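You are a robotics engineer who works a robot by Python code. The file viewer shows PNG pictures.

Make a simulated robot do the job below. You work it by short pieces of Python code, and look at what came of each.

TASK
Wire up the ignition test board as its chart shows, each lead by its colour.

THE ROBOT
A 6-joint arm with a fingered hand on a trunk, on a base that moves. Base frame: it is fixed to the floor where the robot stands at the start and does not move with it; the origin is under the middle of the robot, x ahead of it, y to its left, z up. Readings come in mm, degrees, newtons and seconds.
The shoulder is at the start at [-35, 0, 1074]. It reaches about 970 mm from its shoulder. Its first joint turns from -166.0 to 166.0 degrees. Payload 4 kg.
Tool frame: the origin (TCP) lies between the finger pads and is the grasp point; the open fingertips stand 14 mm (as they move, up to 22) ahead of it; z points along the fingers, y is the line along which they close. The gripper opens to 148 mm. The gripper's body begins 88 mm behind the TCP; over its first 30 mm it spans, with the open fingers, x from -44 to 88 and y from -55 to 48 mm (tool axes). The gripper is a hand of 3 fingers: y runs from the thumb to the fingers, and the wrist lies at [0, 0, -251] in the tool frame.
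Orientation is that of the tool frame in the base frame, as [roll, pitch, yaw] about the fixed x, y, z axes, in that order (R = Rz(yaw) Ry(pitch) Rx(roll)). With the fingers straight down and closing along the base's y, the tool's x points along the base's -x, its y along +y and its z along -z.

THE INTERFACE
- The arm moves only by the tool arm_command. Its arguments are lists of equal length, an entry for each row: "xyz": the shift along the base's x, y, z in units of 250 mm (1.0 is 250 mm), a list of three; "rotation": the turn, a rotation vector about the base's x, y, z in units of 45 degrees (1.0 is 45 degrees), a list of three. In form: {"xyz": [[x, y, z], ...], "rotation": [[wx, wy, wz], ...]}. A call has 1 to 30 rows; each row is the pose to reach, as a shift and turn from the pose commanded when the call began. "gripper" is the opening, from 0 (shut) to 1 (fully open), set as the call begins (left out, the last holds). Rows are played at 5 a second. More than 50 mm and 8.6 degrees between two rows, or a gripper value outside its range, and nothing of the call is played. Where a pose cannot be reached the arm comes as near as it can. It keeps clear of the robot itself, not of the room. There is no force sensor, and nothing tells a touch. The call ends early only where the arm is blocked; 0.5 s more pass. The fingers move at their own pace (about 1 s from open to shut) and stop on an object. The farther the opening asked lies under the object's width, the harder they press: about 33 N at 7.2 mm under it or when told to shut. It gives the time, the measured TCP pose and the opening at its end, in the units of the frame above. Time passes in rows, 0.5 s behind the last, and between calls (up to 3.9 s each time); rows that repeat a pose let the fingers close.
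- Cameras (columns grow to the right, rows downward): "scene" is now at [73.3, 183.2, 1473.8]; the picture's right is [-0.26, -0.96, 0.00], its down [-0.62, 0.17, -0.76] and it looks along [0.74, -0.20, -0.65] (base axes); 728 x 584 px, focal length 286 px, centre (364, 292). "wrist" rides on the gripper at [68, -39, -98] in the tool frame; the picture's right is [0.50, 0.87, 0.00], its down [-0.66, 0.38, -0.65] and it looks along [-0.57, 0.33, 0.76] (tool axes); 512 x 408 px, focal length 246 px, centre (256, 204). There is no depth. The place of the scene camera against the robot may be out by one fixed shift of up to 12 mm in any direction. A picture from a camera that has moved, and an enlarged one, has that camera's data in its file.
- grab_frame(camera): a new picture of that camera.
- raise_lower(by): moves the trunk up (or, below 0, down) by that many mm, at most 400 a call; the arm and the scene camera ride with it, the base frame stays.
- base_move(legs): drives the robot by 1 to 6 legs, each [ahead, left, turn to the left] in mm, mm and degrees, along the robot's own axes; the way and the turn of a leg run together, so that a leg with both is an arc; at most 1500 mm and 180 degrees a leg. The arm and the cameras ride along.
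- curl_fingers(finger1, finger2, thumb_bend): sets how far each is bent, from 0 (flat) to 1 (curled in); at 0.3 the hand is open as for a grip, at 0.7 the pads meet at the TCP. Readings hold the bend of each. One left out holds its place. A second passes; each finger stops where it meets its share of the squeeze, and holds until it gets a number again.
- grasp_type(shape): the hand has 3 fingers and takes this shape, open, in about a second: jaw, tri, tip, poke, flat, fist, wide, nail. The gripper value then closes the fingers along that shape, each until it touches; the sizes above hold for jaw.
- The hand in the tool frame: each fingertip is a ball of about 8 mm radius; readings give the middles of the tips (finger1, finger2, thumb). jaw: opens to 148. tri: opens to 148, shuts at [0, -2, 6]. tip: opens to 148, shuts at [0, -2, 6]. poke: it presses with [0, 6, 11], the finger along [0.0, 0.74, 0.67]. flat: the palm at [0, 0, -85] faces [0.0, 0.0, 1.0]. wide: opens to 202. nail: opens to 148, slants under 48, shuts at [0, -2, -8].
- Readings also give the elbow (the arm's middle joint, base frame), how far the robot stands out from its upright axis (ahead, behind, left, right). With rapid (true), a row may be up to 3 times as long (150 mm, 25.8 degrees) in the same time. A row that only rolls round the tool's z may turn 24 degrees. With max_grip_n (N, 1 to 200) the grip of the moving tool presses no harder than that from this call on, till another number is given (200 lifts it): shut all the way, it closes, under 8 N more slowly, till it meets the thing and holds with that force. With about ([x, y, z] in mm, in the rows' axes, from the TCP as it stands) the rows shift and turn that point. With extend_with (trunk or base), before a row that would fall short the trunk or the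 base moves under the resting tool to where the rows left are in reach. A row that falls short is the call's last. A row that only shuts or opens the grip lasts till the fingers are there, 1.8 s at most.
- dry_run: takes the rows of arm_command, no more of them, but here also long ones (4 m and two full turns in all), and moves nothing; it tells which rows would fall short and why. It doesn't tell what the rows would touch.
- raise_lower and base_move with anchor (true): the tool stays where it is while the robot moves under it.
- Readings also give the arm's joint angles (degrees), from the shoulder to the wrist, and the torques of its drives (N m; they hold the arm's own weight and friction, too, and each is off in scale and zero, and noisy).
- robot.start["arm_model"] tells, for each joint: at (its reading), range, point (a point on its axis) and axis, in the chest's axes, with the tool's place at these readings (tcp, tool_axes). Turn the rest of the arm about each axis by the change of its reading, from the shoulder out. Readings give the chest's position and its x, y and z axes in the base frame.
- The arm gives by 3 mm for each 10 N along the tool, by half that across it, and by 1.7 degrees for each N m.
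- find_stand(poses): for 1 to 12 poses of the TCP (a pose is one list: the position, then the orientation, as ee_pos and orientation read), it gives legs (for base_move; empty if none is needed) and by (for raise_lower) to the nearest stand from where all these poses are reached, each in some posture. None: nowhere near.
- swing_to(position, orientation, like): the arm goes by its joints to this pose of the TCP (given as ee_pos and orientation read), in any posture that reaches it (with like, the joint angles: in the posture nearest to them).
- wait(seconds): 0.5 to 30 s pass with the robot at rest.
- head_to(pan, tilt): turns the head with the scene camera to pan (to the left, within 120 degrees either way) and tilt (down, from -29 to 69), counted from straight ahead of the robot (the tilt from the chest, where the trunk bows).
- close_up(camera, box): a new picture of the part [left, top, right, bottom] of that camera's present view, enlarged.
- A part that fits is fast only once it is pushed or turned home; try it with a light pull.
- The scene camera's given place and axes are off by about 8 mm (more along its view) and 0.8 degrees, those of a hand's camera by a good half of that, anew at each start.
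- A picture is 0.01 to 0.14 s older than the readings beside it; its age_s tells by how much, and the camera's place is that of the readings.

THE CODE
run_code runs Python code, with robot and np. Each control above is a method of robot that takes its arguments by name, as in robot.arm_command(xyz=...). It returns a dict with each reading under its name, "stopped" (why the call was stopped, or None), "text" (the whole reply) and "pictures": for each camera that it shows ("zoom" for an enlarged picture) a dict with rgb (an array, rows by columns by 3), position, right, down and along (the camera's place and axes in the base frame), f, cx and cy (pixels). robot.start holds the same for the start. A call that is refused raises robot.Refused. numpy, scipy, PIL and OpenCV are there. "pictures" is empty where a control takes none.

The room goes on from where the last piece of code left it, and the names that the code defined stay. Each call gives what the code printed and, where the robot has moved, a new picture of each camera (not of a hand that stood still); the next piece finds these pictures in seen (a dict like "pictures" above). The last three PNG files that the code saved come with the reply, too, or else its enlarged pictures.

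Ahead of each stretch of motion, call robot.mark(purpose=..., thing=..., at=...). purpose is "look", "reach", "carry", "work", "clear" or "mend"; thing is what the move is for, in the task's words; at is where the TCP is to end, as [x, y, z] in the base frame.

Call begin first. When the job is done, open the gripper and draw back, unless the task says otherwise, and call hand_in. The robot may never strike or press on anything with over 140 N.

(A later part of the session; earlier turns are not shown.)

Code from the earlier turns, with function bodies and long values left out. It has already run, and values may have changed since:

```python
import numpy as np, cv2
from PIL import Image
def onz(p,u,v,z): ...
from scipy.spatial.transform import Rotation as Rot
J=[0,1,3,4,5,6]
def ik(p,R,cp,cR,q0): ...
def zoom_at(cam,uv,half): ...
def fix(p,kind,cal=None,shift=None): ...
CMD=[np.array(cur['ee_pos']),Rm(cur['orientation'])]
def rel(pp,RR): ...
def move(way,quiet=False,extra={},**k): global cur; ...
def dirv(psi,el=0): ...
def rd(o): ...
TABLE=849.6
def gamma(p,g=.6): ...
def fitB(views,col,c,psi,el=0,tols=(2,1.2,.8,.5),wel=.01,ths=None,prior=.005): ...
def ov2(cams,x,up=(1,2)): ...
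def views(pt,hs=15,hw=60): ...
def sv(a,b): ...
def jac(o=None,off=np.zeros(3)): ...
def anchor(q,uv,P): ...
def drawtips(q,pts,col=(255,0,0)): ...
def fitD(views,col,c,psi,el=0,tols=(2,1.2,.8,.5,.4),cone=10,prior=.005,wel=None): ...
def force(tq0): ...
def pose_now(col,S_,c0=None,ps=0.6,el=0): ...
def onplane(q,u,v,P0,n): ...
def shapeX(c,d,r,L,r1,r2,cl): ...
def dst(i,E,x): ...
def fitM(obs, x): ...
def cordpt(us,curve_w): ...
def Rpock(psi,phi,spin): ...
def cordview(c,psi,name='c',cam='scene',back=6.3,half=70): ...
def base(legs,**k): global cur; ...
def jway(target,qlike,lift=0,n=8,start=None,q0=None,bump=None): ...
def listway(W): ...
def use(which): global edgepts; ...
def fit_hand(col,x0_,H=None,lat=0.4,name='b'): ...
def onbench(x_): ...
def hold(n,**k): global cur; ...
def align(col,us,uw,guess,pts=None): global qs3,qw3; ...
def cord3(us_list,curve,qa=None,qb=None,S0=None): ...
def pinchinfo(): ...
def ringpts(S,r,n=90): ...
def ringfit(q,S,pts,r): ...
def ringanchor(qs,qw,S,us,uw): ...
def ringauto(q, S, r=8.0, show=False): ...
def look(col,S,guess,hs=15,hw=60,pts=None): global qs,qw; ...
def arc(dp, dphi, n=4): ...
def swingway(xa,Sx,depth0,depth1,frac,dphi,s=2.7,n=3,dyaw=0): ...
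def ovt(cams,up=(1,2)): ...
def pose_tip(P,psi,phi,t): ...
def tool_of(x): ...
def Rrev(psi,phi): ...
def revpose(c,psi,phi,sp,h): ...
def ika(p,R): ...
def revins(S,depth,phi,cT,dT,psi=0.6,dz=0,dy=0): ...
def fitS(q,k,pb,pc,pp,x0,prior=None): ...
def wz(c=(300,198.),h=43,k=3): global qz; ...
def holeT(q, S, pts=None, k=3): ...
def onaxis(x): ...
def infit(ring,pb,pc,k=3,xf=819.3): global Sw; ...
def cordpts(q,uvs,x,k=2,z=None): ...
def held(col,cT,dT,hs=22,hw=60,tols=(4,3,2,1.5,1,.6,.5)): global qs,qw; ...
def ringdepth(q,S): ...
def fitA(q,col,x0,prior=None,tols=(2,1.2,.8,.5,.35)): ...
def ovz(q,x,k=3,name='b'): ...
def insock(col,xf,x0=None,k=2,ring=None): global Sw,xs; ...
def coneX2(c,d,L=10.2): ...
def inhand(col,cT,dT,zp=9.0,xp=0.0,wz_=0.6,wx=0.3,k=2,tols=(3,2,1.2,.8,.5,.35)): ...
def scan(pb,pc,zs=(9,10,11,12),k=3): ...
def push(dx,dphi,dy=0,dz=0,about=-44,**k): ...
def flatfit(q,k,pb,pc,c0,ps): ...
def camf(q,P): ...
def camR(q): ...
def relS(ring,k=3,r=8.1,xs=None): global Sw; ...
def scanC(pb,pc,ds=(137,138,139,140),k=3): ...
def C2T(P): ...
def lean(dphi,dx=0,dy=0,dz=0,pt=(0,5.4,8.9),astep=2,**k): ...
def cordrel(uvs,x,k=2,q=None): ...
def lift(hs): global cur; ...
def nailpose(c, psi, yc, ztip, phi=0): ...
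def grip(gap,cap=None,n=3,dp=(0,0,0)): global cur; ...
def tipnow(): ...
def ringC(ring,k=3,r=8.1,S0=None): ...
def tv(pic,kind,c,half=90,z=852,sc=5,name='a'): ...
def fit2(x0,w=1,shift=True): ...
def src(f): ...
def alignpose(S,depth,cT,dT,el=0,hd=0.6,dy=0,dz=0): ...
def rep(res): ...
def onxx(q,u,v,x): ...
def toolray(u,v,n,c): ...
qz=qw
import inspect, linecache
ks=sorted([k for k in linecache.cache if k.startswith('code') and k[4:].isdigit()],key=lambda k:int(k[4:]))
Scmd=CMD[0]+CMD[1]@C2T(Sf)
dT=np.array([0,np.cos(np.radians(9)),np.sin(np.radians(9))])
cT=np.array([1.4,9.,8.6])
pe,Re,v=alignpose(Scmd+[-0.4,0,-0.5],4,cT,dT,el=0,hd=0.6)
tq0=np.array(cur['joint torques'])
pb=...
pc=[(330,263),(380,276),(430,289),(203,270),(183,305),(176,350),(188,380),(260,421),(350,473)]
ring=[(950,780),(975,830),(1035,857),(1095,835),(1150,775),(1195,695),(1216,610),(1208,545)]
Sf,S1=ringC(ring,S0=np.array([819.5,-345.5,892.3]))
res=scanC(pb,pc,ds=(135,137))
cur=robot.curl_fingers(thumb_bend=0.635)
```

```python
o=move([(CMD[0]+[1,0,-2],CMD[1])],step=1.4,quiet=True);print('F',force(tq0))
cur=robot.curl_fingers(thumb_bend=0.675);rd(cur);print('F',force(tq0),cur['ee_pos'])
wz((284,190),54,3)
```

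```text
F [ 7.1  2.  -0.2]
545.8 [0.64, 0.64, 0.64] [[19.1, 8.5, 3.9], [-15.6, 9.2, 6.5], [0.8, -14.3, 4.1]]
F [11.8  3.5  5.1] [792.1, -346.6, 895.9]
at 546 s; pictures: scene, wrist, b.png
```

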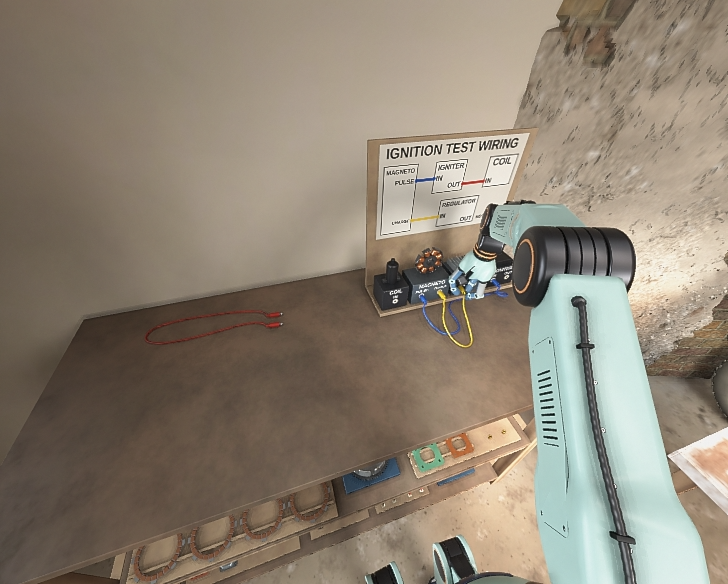

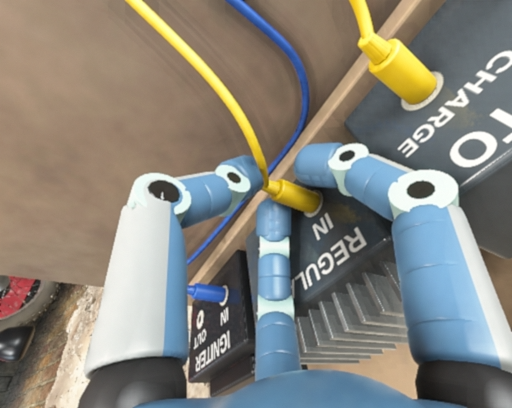

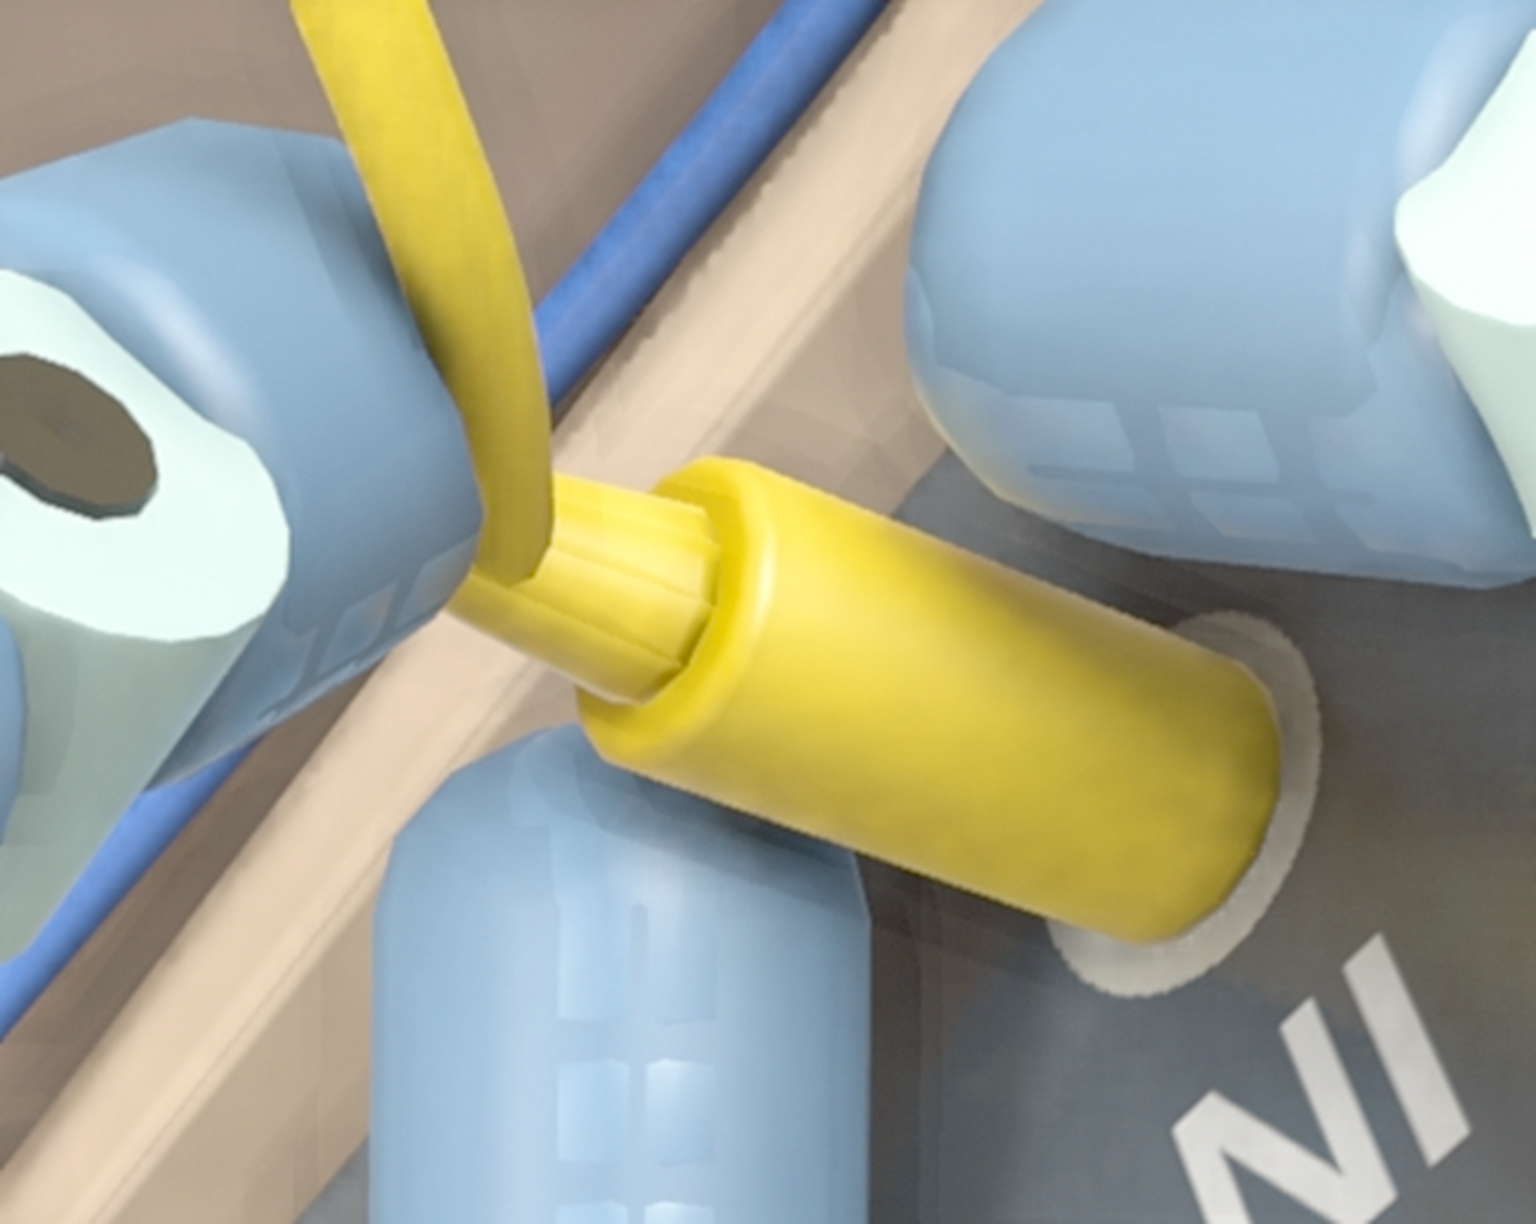

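```python
ring=[(1052,930),(1075,972),(1130,996),(1190,980),(1250,925),(1297,840),(1320,750),(1310,675),(1278,628),(1232,612),(1190,622)]
Sf,S1=ringC(ring,S0=np.array([819.5,-345.5,892.3]))
pb=[(655,490),(685,467),(725,456),(820,497),(940,550),(1070,608),(1170,653),(1240,662+8),(1272,705),(1280,760),(1262,835),(1225,895),(1180,932),(1135,941),(1040,910),(900,863),(750,812),(620,770),(590,742),(580,695)]
pc=[(565,475),(610,485),(645,492),(455,612),(510,645),(570,680)]
for S_ in (Sf,S1):
    x,fu=fitS(qz,3,pb,pc,[],np.r_[S_-13*dirv(.6),0.6,0],prior=lambda x:((x[:3]+13*dirv(x[3],x[4])-S_)[1:]*2))
    print(x,np.sqrt((fu**2).mean()).round(2),'tip-S',x[:3]+22.2*dirv(x[3],x[4])-S_)
```

```text
ring free [ 819.75 -344.54  891.95] 0.69 cam [ 32.6   -0.38 142.13] | on old depth [ 819.77 -344.56  891.95] cam [ 32.61  -0.37 142.15]
[ 807.09 -344.65  892.1     0.13   -0.55] 0.16 tip-S [ 9.54 -0.05 -0.07]
[ 807.11 -344.66  892.08    0.14   -0.52] 0.16 tip-S [ 9.53 -0.05 -0.07]
at 546 s; pictures: none, as the robot has not moved
```

```python
robot.mark(purpose='clear',thing='yellow plug in REGULATOR IN',at=[765.,-345.,940.])
o=move([(CMD[0]+[-6,0,0.5],CMD[1])],step=3,extra={'max_grip_n':20},quiet=True);print('F',force(tq0))
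cur=robot.curl_fingers(thumb_bend=0.55);rd(cur);print(cur['ee_pos'],'F',force(tq0))
wz((284,190),54,3)
import re
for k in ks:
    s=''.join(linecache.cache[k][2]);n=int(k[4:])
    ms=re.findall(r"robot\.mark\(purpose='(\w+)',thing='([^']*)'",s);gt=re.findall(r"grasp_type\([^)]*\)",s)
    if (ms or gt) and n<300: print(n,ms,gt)
```

```text
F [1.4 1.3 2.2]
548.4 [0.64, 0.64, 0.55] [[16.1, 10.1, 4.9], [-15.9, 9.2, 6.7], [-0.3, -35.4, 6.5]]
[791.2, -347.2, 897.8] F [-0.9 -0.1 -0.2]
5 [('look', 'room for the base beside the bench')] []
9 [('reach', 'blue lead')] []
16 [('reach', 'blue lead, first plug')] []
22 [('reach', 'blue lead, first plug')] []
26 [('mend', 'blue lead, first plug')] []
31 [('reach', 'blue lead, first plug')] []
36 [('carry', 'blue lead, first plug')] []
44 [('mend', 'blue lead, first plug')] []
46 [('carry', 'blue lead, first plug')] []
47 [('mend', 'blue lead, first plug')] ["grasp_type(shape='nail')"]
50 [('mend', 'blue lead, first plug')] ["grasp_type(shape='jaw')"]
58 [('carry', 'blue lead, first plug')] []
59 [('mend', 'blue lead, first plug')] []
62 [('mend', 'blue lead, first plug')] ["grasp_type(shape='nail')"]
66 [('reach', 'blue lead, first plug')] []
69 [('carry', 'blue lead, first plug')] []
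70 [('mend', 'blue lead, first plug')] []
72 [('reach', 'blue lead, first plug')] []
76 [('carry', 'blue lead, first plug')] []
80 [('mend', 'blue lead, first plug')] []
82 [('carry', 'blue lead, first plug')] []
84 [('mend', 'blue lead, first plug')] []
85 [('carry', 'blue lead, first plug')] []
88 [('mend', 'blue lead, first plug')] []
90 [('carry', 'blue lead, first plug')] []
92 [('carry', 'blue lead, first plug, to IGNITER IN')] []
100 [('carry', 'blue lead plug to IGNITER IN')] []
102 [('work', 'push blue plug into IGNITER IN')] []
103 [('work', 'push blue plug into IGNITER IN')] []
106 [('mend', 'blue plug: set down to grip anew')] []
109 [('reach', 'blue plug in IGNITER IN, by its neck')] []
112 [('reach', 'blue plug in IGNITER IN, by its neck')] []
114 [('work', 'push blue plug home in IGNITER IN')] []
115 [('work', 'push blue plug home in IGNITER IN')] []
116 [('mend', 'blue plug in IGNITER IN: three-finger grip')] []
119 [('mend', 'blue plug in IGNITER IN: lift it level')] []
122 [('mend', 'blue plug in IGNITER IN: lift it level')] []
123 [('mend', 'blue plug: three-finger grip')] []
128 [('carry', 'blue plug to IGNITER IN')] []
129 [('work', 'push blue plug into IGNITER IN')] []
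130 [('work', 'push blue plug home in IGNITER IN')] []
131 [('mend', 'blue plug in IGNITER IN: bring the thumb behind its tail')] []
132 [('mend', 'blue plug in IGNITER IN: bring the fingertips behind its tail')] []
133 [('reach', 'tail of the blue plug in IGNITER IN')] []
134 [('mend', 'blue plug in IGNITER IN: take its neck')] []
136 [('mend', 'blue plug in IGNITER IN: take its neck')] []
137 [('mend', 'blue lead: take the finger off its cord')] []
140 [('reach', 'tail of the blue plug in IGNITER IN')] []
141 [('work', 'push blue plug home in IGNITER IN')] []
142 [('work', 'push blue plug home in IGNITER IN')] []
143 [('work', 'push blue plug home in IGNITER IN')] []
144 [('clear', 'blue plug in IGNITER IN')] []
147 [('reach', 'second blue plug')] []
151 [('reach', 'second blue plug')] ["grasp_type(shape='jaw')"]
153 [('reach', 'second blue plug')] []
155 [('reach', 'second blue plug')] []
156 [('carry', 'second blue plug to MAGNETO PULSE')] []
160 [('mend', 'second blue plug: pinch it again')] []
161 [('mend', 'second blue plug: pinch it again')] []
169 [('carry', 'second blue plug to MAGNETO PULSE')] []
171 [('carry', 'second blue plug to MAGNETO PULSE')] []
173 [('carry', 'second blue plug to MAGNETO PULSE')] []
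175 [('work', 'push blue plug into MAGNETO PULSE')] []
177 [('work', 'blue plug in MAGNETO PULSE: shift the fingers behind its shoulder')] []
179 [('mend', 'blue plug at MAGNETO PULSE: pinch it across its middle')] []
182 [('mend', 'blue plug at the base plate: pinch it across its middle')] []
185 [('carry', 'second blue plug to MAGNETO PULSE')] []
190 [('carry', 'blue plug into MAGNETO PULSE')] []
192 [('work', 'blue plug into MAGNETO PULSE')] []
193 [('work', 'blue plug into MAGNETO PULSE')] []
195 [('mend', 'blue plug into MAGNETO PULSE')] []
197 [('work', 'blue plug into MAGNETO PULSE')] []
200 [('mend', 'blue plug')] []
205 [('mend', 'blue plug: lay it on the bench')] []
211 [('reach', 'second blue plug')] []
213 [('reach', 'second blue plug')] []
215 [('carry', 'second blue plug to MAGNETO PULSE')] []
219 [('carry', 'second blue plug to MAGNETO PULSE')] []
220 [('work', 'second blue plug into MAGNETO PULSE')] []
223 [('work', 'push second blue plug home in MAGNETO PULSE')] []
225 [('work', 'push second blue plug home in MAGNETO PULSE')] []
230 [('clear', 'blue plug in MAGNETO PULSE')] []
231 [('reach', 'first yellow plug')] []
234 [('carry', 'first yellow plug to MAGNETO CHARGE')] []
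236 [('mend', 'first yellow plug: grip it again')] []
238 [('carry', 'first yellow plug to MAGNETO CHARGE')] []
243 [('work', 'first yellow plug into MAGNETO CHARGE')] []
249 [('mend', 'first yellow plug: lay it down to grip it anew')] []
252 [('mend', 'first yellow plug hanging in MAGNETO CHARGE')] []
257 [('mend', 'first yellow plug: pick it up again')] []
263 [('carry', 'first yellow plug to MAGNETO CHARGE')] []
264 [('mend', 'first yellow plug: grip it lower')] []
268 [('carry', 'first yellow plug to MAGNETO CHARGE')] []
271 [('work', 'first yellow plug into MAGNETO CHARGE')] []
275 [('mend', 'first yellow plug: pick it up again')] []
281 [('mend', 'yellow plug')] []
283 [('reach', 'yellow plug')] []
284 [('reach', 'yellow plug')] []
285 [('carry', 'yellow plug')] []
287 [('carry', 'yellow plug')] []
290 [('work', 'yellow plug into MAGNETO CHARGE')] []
at 548 s; pictures: scene, wrist, b.png
```

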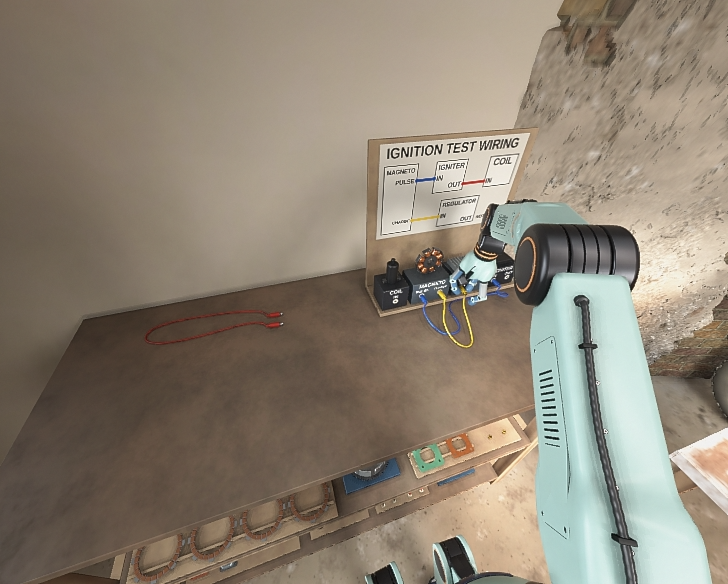

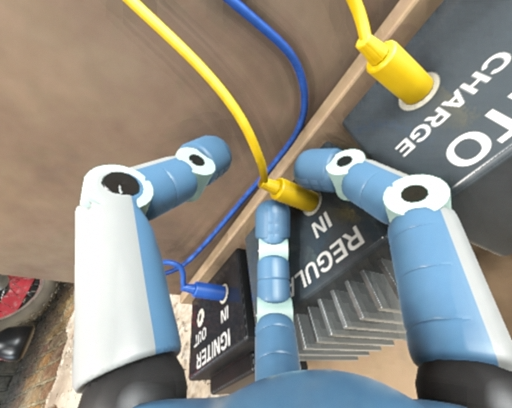

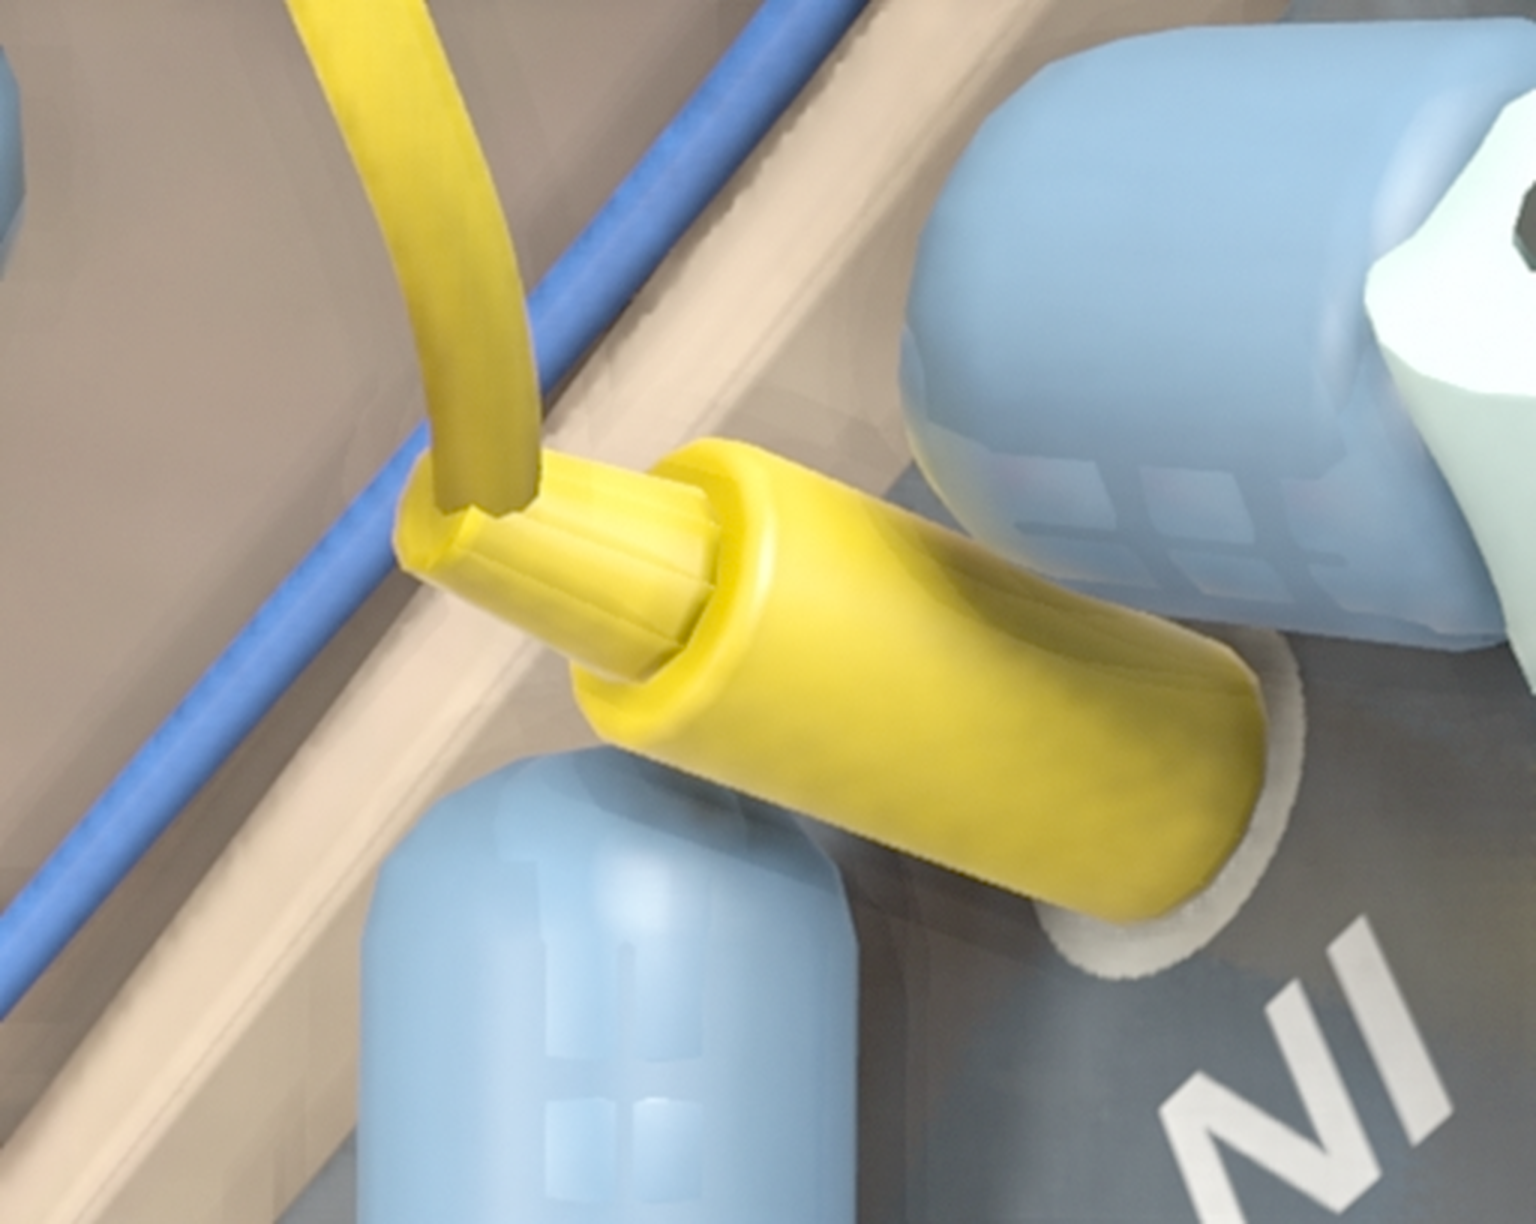

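```python
fs=fix(robot.grab_frame(camera='scene')['pictures']['scene'],'scene')
print(robot.start['arm_model'])
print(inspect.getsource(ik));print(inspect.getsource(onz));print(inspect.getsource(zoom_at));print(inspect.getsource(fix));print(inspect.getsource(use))
for px in [(20,562),(200,511),(400,449),(540,403)]: print('edge',onz(fs,*px,TABLE).round(0))
qa=fix(zoom_at('scene',np.array([268,320.]),24),'scene');qb=fix(zoom_at('scene',np.array([392,292.]),32),'scene')
Image.fromarray(gamma(qa)).resize((1456,1168),Image.LANCZOS).save('a.png');Image.fromarray(gamma(qb)).resize((1456,1168),Image.LANCZOS).save('b.png')
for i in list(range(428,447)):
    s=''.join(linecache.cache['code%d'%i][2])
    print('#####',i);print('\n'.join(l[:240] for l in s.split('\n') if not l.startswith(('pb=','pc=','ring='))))
```

```text
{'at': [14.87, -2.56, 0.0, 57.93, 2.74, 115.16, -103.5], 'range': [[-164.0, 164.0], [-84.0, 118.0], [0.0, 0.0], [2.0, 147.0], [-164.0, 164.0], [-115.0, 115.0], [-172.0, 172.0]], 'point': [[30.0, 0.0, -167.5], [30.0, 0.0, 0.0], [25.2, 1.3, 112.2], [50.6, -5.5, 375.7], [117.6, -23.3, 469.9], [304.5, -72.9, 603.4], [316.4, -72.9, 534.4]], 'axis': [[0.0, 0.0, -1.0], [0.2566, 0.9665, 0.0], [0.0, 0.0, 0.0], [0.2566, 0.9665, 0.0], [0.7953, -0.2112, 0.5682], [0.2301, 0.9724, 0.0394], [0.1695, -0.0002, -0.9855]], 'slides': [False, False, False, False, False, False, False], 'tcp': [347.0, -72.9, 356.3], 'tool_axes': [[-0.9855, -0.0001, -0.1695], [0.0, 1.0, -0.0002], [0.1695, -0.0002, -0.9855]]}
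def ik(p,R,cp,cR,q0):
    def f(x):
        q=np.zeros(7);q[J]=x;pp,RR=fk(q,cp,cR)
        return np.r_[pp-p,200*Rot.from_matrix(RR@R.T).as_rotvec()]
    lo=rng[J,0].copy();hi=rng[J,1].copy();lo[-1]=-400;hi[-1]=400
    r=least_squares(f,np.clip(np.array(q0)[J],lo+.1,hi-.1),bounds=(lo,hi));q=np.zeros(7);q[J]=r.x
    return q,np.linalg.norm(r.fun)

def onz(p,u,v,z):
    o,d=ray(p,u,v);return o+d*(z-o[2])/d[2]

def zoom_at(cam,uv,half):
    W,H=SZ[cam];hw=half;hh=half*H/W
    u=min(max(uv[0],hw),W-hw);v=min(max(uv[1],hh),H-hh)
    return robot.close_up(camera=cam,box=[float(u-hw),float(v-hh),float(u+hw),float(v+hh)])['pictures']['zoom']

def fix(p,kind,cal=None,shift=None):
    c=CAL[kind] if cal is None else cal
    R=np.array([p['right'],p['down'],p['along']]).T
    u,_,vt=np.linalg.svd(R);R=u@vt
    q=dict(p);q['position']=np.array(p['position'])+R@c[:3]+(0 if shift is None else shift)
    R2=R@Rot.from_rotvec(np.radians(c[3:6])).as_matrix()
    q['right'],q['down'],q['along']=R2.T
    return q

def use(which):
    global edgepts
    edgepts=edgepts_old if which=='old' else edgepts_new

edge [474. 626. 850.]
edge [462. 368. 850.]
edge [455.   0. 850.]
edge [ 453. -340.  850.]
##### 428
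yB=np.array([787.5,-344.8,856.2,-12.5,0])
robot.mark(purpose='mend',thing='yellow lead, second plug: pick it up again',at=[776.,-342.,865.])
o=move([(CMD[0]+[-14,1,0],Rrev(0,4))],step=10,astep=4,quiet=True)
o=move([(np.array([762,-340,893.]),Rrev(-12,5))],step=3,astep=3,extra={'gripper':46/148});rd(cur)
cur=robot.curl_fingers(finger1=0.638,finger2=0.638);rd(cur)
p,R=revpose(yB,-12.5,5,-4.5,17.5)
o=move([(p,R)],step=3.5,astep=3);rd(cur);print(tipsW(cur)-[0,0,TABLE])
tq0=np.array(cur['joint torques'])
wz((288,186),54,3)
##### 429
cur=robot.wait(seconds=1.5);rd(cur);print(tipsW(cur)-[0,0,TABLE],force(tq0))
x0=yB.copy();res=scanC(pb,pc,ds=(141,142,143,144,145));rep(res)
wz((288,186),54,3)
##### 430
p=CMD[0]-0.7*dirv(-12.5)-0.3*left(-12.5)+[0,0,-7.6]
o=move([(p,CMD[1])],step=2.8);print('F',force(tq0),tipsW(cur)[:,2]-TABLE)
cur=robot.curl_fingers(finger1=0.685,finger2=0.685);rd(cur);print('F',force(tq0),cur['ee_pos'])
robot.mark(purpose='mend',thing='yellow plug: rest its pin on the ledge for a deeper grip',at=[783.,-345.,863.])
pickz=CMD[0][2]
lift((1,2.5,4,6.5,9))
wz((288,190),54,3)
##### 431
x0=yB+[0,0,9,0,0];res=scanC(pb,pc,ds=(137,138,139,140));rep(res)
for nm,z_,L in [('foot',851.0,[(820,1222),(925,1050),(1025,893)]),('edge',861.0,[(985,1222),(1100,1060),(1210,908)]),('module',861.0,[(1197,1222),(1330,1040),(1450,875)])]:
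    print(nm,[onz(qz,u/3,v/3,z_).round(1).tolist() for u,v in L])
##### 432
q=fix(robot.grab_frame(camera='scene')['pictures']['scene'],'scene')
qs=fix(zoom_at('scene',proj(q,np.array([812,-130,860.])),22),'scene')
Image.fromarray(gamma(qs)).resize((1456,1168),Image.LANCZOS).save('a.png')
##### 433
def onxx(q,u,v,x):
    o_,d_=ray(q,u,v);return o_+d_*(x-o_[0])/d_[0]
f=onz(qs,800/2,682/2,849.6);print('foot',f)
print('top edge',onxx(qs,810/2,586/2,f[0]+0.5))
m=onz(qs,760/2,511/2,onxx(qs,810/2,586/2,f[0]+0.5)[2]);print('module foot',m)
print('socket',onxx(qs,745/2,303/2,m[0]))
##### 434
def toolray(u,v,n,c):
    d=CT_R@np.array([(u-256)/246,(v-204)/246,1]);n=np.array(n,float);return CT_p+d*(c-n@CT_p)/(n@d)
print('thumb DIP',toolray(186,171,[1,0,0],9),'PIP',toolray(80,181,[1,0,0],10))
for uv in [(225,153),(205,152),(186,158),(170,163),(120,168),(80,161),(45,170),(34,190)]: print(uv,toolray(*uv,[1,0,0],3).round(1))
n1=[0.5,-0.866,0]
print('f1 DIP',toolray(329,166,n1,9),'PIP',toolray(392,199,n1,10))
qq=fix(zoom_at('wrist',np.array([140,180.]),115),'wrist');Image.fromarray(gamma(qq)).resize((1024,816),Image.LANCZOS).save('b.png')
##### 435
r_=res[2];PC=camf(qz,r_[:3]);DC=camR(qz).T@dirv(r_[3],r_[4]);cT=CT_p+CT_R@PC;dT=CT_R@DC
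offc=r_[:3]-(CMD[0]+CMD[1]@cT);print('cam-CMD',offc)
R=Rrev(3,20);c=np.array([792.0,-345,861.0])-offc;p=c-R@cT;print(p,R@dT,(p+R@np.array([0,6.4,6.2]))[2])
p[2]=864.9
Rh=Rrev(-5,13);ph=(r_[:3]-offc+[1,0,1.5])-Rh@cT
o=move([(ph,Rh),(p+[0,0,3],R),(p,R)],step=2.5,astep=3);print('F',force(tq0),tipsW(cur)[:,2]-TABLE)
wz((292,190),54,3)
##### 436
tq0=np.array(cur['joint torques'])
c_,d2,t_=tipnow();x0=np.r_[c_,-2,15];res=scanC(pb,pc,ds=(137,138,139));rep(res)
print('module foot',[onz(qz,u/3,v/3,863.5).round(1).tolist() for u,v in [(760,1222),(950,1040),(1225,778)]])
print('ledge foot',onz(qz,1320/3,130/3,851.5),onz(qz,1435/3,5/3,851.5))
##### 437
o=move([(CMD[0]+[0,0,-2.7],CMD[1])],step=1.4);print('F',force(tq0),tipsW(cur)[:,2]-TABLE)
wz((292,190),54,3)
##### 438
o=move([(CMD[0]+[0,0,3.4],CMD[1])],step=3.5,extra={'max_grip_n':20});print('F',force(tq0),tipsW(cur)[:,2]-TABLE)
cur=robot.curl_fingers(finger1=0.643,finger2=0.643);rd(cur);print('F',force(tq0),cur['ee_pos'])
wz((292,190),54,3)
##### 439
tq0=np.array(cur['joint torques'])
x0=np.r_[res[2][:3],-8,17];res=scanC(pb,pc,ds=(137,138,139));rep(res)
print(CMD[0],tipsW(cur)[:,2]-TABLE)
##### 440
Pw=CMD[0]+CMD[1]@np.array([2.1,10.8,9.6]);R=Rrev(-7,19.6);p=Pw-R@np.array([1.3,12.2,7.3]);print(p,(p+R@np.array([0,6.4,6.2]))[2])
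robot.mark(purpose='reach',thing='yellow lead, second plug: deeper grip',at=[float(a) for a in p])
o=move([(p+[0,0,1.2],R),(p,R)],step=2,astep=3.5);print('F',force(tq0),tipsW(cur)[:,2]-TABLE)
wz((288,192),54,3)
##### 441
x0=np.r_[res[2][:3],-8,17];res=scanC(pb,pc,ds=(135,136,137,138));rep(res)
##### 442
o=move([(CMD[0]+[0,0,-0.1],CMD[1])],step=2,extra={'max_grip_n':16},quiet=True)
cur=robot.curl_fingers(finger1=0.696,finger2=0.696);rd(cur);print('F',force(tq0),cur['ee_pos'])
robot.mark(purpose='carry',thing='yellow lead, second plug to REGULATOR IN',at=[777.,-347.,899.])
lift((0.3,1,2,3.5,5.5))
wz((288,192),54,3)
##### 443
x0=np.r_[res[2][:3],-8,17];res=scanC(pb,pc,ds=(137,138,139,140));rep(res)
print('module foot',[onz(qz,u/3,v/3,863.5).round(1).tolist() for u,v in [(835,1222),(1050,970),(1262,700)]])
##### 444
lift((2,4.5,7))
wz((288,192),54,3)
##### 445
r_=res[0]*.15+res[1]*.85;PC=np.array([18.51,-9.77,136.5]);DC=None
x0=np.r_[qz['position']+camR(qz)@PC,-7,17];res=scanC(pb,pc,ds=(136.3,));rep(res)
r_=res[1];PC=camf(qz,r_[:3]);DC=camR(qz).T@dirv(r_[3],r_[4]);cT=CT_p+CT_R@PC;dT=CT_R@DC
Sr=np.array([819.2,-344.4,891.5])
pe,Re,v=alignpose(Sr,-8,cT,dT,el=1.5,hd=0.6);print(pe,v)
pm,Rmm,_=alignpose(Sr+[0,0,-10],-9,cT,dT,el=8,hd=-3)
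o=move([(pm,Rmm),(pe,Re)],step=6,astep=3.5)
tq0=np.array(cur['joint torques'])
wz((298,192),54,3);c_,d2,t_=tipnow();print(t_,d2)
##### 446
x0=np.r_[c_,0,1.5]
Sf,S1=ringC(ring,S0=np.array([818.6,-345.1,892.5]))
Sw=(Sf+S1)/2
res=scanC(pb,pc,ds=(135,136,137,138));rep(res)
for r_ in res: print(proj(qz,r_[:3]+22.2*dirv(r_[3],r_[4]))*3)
at 548 s; pictures: a.png, b.png
```

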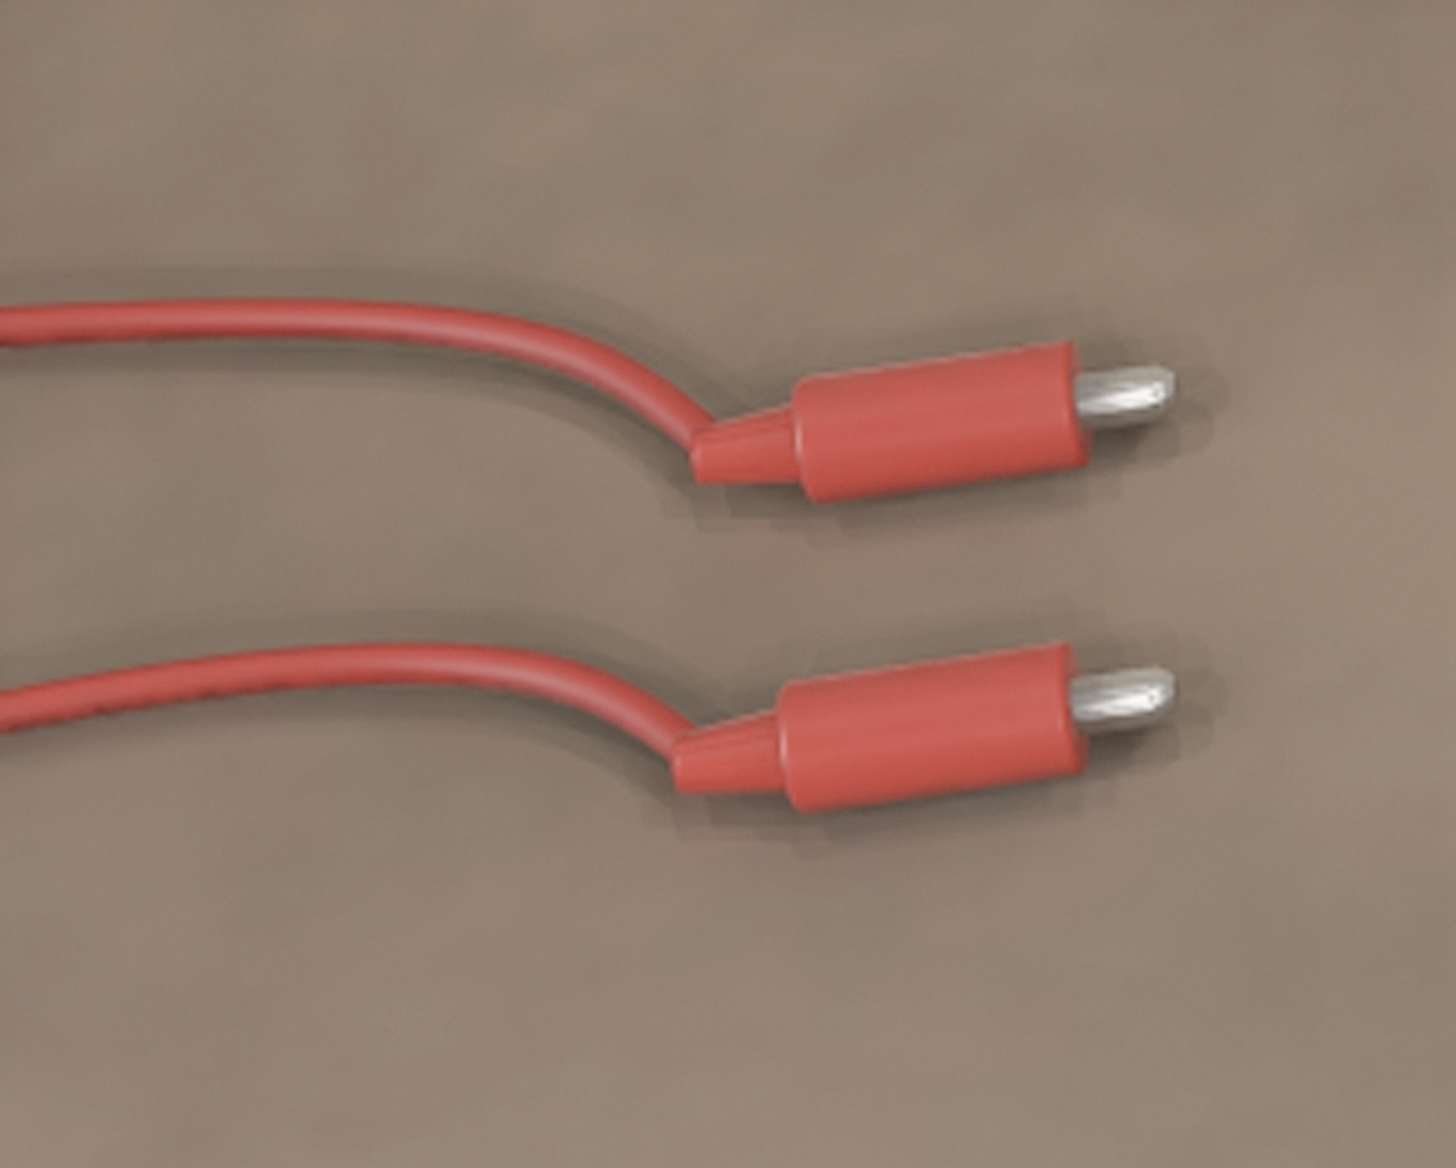

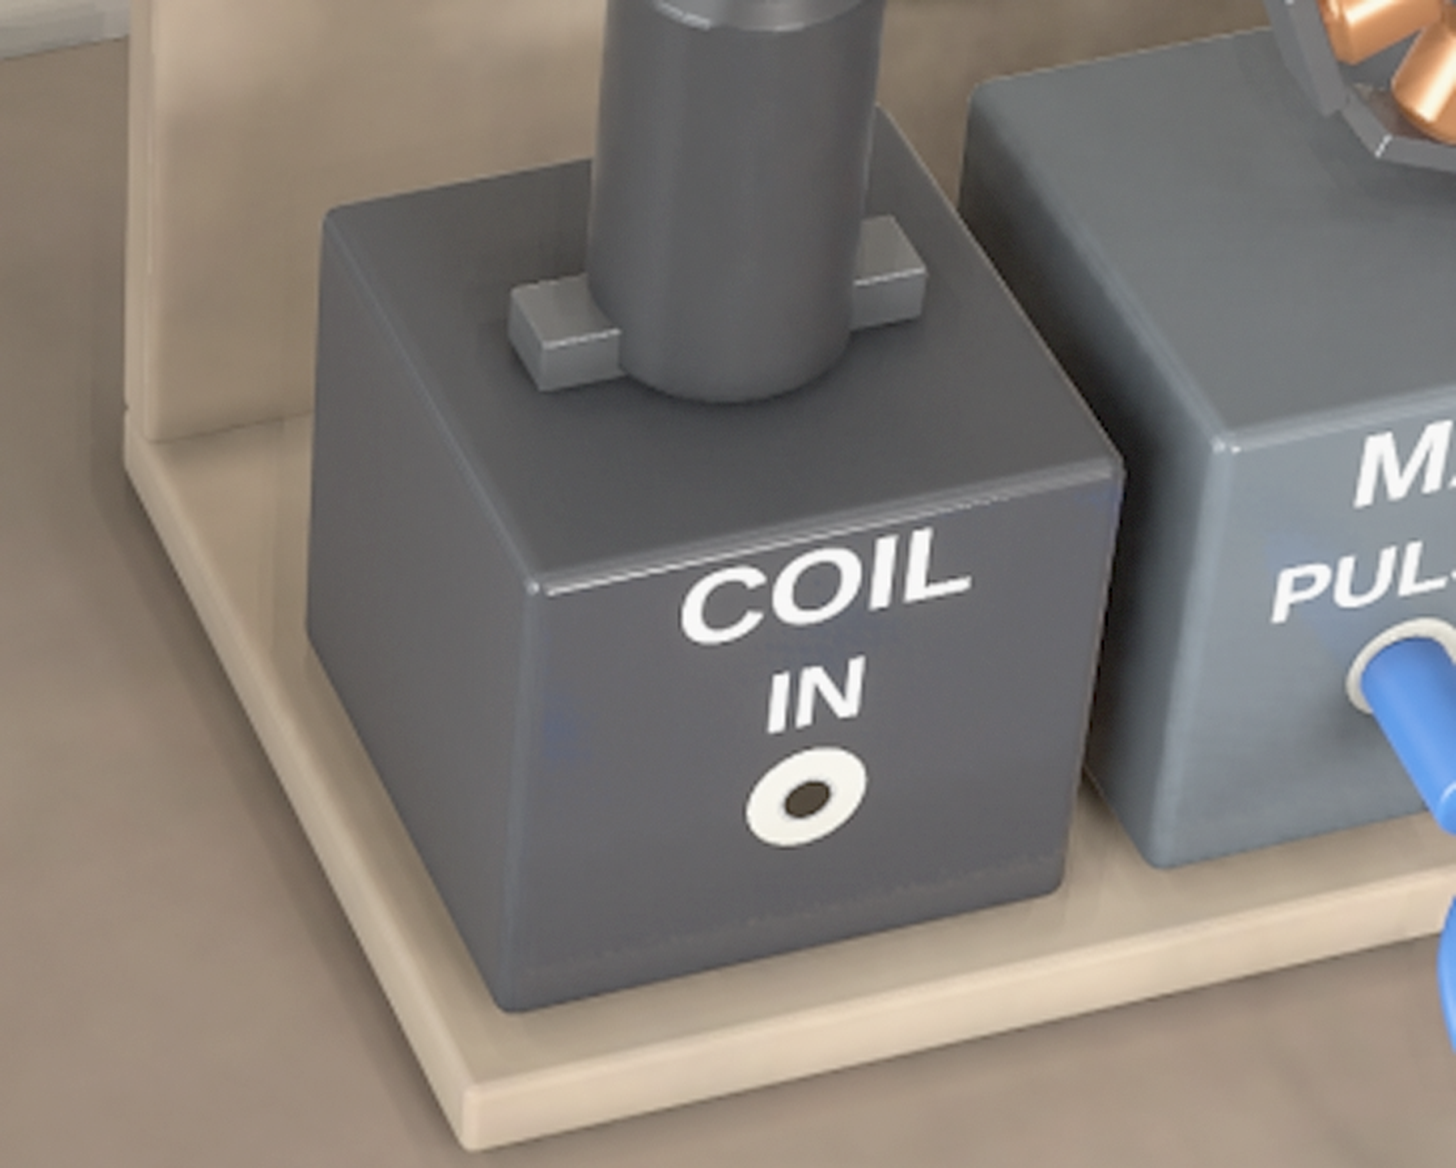

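```python
def pose6(p,R): return [float(a) for a in p]+[float(a) for a in Rot.from_matrix(R).as_euler('xyz',degrees=True)]
for nm,(u1,v1,u2,v2) in {'rA':(697,456,1174,390),'rB':(677,765,1174,692)}.items():
    a=onz(qa,u1/2,v1/2,TABLE+6.1);b=onz(qa,u2/2,v2/2,TABLE+6.1);d=b-a;print(nm,(a+d*23.2/45.4).round(1),np.degrees(np.arctan2(d[1],d[0])).round(1),np.linalg.norm(d).round(1))
for nm,uv,z in [('front-left foot',(470,1150),TABLE),('front-left top',(470,1090),TABLE+12),('back-left foot',(127,470),TABLE),('coil corner',(510,1012),TABLE+12),('coil back',(308,645),TABLE+12),('coil right',(1058,890),TABLE+12),('mag left',(1160,868),TABLE+12),('foot right',(1440,938),TABLE)]:
    print(nm,onz(qb,uv[0]/2,uv[1]/2,z).round(1))
print('coil socket',onxx(qb,807/2,798/2,818.4),'pulse',onxx(qb,1410/2,668/2,819.3))
pA,RA=revpose(np.array([897.2,210.8]),-96,0,-4.5,10);pB,RB=revpose(np.array([857.3,214.3]),-96,0,-4.5,10)
print(robot.find_stand(poses=[pose6(pA,RA)])['text']);print(robot.find_stand(poses=[pose6(pB,RB)])['text'])
cp=np.array(cur['chest position']);cR=np.array(cur['chest axes']).T;b0=np.array(cur['robot x, y, heading'])
for bx in (200,220,240,260):
  for by in (100,200,300):
    c_=cp+[bx-b0[0],by-b0[1],0]
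    print(bx,by,[(lambda r:(r[0][J].round(0).tolist(),round(r[1],1)))(ik(p,R,c_,cR,[0,50,0,50,0,70,70])) for p,R in ((pB,RB),(pA,RA))])
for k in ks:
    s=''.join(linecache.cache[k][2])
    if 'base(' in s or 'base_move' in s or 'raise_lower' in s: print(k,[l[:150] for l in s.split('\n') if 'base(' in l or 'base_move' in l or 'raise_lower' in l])
```

```text
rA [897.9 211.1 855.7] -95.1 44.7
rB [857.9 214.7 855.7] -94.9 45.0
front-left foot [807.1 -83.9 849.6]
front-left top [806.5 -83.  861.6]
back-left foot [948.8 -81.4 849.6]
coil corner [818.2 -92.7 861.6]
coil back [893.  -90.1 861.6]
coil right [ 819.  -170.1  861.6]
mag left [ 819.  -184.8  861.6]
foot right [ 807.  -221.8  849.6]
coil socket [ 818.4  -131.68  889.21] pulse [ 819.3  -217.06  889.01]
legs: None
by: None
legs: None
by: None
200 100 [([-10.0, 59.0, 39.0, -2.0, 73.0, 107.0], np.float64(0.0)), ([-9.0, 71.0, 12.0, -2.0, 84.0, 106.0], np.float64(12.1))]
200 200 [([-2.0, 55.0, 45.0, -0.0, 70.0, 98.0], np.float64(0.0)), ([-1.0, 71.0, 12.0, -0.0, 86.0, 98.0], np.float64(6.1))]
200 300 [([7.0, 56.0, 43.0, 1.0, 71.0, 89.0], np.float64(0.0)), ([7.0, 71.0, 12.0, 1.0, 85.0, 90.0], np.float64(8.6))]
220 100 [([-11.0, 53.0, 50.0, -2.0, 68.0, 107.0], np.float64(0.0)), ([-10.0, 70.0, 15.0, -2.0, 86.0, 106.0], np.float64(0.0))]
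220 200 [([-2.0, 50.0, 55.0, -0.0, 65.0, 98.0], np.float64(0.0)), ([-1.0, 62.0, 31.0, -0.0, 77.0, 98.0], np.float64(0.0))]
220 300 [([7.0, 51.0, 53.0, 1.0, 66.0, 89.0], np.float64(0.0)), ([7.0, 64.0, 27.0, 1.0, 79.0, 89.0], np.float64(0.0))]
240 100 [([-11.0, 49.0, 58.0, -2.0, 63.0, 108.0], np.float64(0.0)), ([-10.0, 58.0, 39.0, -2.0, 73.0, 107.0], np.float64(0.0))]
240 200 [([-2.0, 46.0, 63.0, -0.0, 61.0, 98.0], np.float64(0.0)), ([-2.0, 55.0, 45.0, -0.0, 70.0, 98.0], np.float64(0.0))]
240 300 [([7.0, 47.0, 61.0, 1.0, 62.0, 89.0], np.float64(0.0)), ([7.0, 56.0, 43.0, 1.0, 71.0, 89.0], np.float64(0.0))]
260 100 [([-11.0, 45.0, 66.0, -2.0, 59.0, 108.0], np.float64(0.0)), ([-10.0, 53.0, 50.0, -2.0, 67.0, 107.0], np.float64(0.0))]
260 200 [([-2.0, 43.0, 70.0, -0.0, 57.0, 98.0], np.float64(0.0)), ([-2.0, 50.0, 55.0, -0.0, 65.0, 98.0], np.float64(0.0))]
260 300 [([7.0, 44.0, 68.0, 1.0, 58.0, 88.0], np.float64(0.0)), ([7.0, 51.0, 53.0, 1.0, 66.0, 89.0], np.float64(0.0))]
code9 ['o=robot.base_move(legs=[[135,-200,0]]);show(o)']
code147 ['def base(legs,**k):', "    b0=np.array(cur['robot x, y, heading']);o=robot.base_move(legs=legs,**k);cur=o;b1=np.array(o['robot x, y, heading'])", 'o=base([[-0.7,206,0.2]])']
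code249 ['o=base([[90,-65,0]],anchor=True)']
at 548 s; pictures: scene, wrist
```

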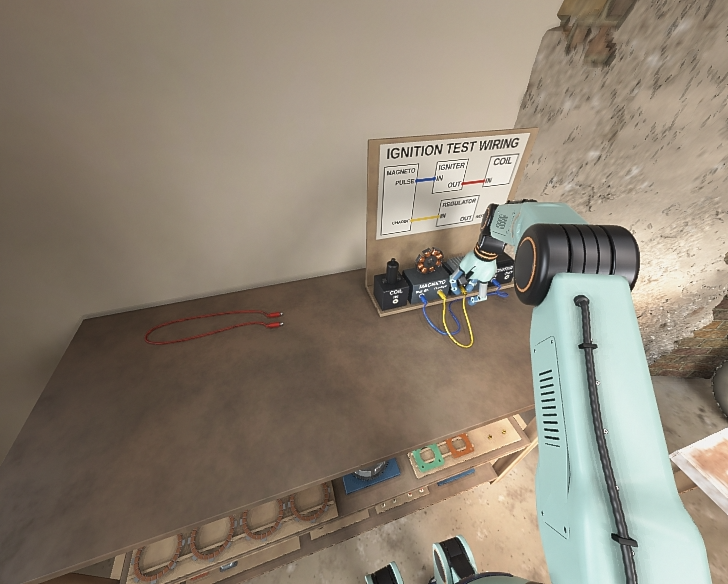

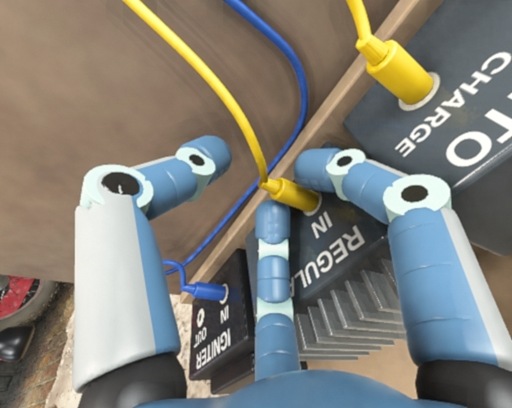

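```python
for xx in (870,897,920,950,990):
    p,R=revpose(np.array([xx,-44.]),-60,0,-4.5,10)
    x_,r_=rel(np.array([CMD[0]+[-30,0,80],p]),Rot.from_matrix([CMD[1],R]))
    t=robot.dry_run(xyz=x_,rotation=r_)['text'];print(xx,t[:600],'\n')
print(robot.start['text'][:1500])
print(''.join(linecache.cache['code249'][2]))
```

```text
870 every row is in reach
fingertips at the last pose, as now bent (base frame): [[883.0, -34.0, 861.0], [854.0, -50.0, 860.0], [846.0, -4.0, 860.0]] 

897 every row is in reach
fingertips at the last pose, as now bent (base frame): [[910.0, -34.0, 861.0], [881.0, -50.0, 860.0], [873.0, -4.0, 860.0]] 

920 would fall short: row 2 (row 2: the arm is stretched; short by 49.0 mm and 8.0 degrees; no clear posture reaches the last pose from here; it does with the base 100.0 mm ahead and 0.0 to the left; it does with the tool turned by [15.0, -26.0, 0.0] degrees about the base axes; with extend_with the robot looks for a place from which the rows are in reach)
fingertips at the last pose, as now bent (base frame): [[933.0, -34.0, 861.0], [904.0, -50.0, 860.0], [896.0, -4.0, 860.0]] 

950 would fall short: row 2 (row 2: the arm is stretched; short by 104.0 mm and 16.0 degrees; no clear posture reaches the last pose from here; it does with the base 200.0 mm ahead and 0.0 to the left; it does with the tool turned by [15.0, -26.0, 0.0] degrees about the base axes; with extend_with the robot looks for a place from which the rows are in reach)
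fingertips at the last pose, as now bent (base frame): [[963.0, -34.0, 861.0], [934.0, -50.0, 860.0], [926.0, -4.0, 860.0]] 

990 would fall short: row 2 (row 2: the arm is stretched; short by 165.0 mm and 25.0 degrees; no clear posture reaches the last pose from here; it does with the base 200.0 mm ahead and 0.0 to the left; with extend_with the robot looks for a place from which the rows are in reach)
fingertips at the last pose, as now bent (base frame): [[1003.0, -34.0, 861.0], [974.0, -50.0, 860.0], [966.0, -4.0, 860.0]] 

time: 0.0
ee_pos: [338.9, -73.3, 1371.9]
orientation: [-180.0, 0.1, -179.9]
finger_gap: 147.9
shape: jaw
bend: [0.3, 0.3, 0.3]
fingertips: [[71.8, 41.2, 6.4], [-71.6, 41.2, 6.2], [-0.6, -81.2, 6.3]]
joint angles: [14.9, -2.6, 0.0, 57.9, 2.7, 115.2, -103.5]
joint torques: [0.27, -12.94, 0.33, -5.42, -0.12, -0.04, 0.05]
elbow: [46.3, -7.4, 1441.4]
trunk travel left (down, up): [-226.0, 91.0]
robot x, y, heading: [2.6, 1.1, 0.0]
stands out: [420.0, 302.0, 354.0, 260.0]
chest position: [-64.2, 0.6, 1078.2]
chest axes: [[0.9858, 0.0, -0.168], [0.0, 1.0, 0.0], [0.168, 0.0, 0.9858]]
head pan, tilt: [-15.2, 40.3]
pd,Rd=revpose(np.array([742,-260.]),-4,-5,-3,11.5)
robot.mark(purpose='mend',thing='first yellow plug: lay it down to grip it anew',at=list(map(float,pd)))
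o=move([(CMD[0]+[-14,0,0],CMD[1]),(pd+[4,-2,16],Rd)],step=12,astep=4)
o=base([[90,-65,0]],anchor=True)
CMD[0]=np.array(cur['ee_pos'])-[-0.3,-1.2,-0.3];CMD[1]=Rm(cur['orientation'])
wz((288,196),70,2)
at 548 s; pictures: scene, wrist
```

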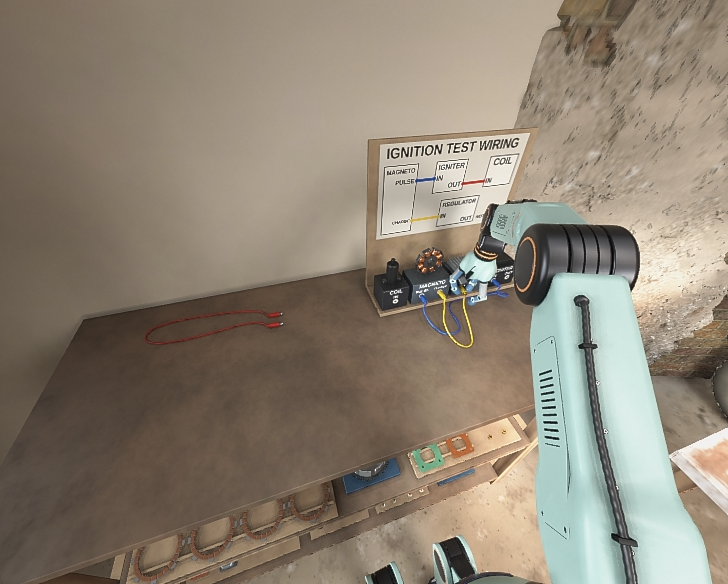

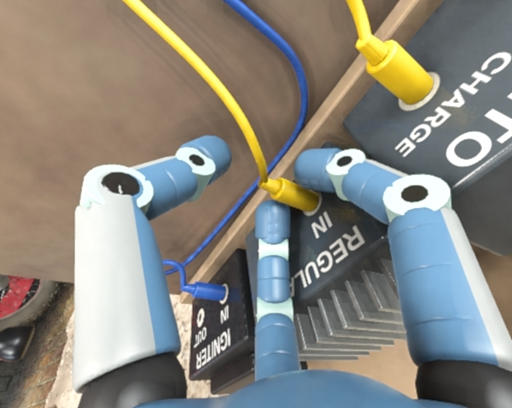

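```python
qq=fix(robot.close_up(camera='scene',box=[200,330,620,584])['pictures']['zoom'],'scene')
Image.fromarray(gamma(qq)).resize((qq['rgb'].shape[1]*2,qq['rgb'].shape[0]*2),Image.LANCZOS).save('a.png');print(qq['rgb'].shape)
q0=fix(robot.start['pictures']['scene'],'scene')
Image.fromarray(gamma(q0)).resize((1456,1168),Image.LANCZOS).save('b.png')
print(q0['position'],qq['position'])
```

```text
(584, 728, 3)
[  71.4   184.07 1464.53] [ 268.06  138.53 1461.4 ]
at 548 s; pictures: a.png, b.png
```

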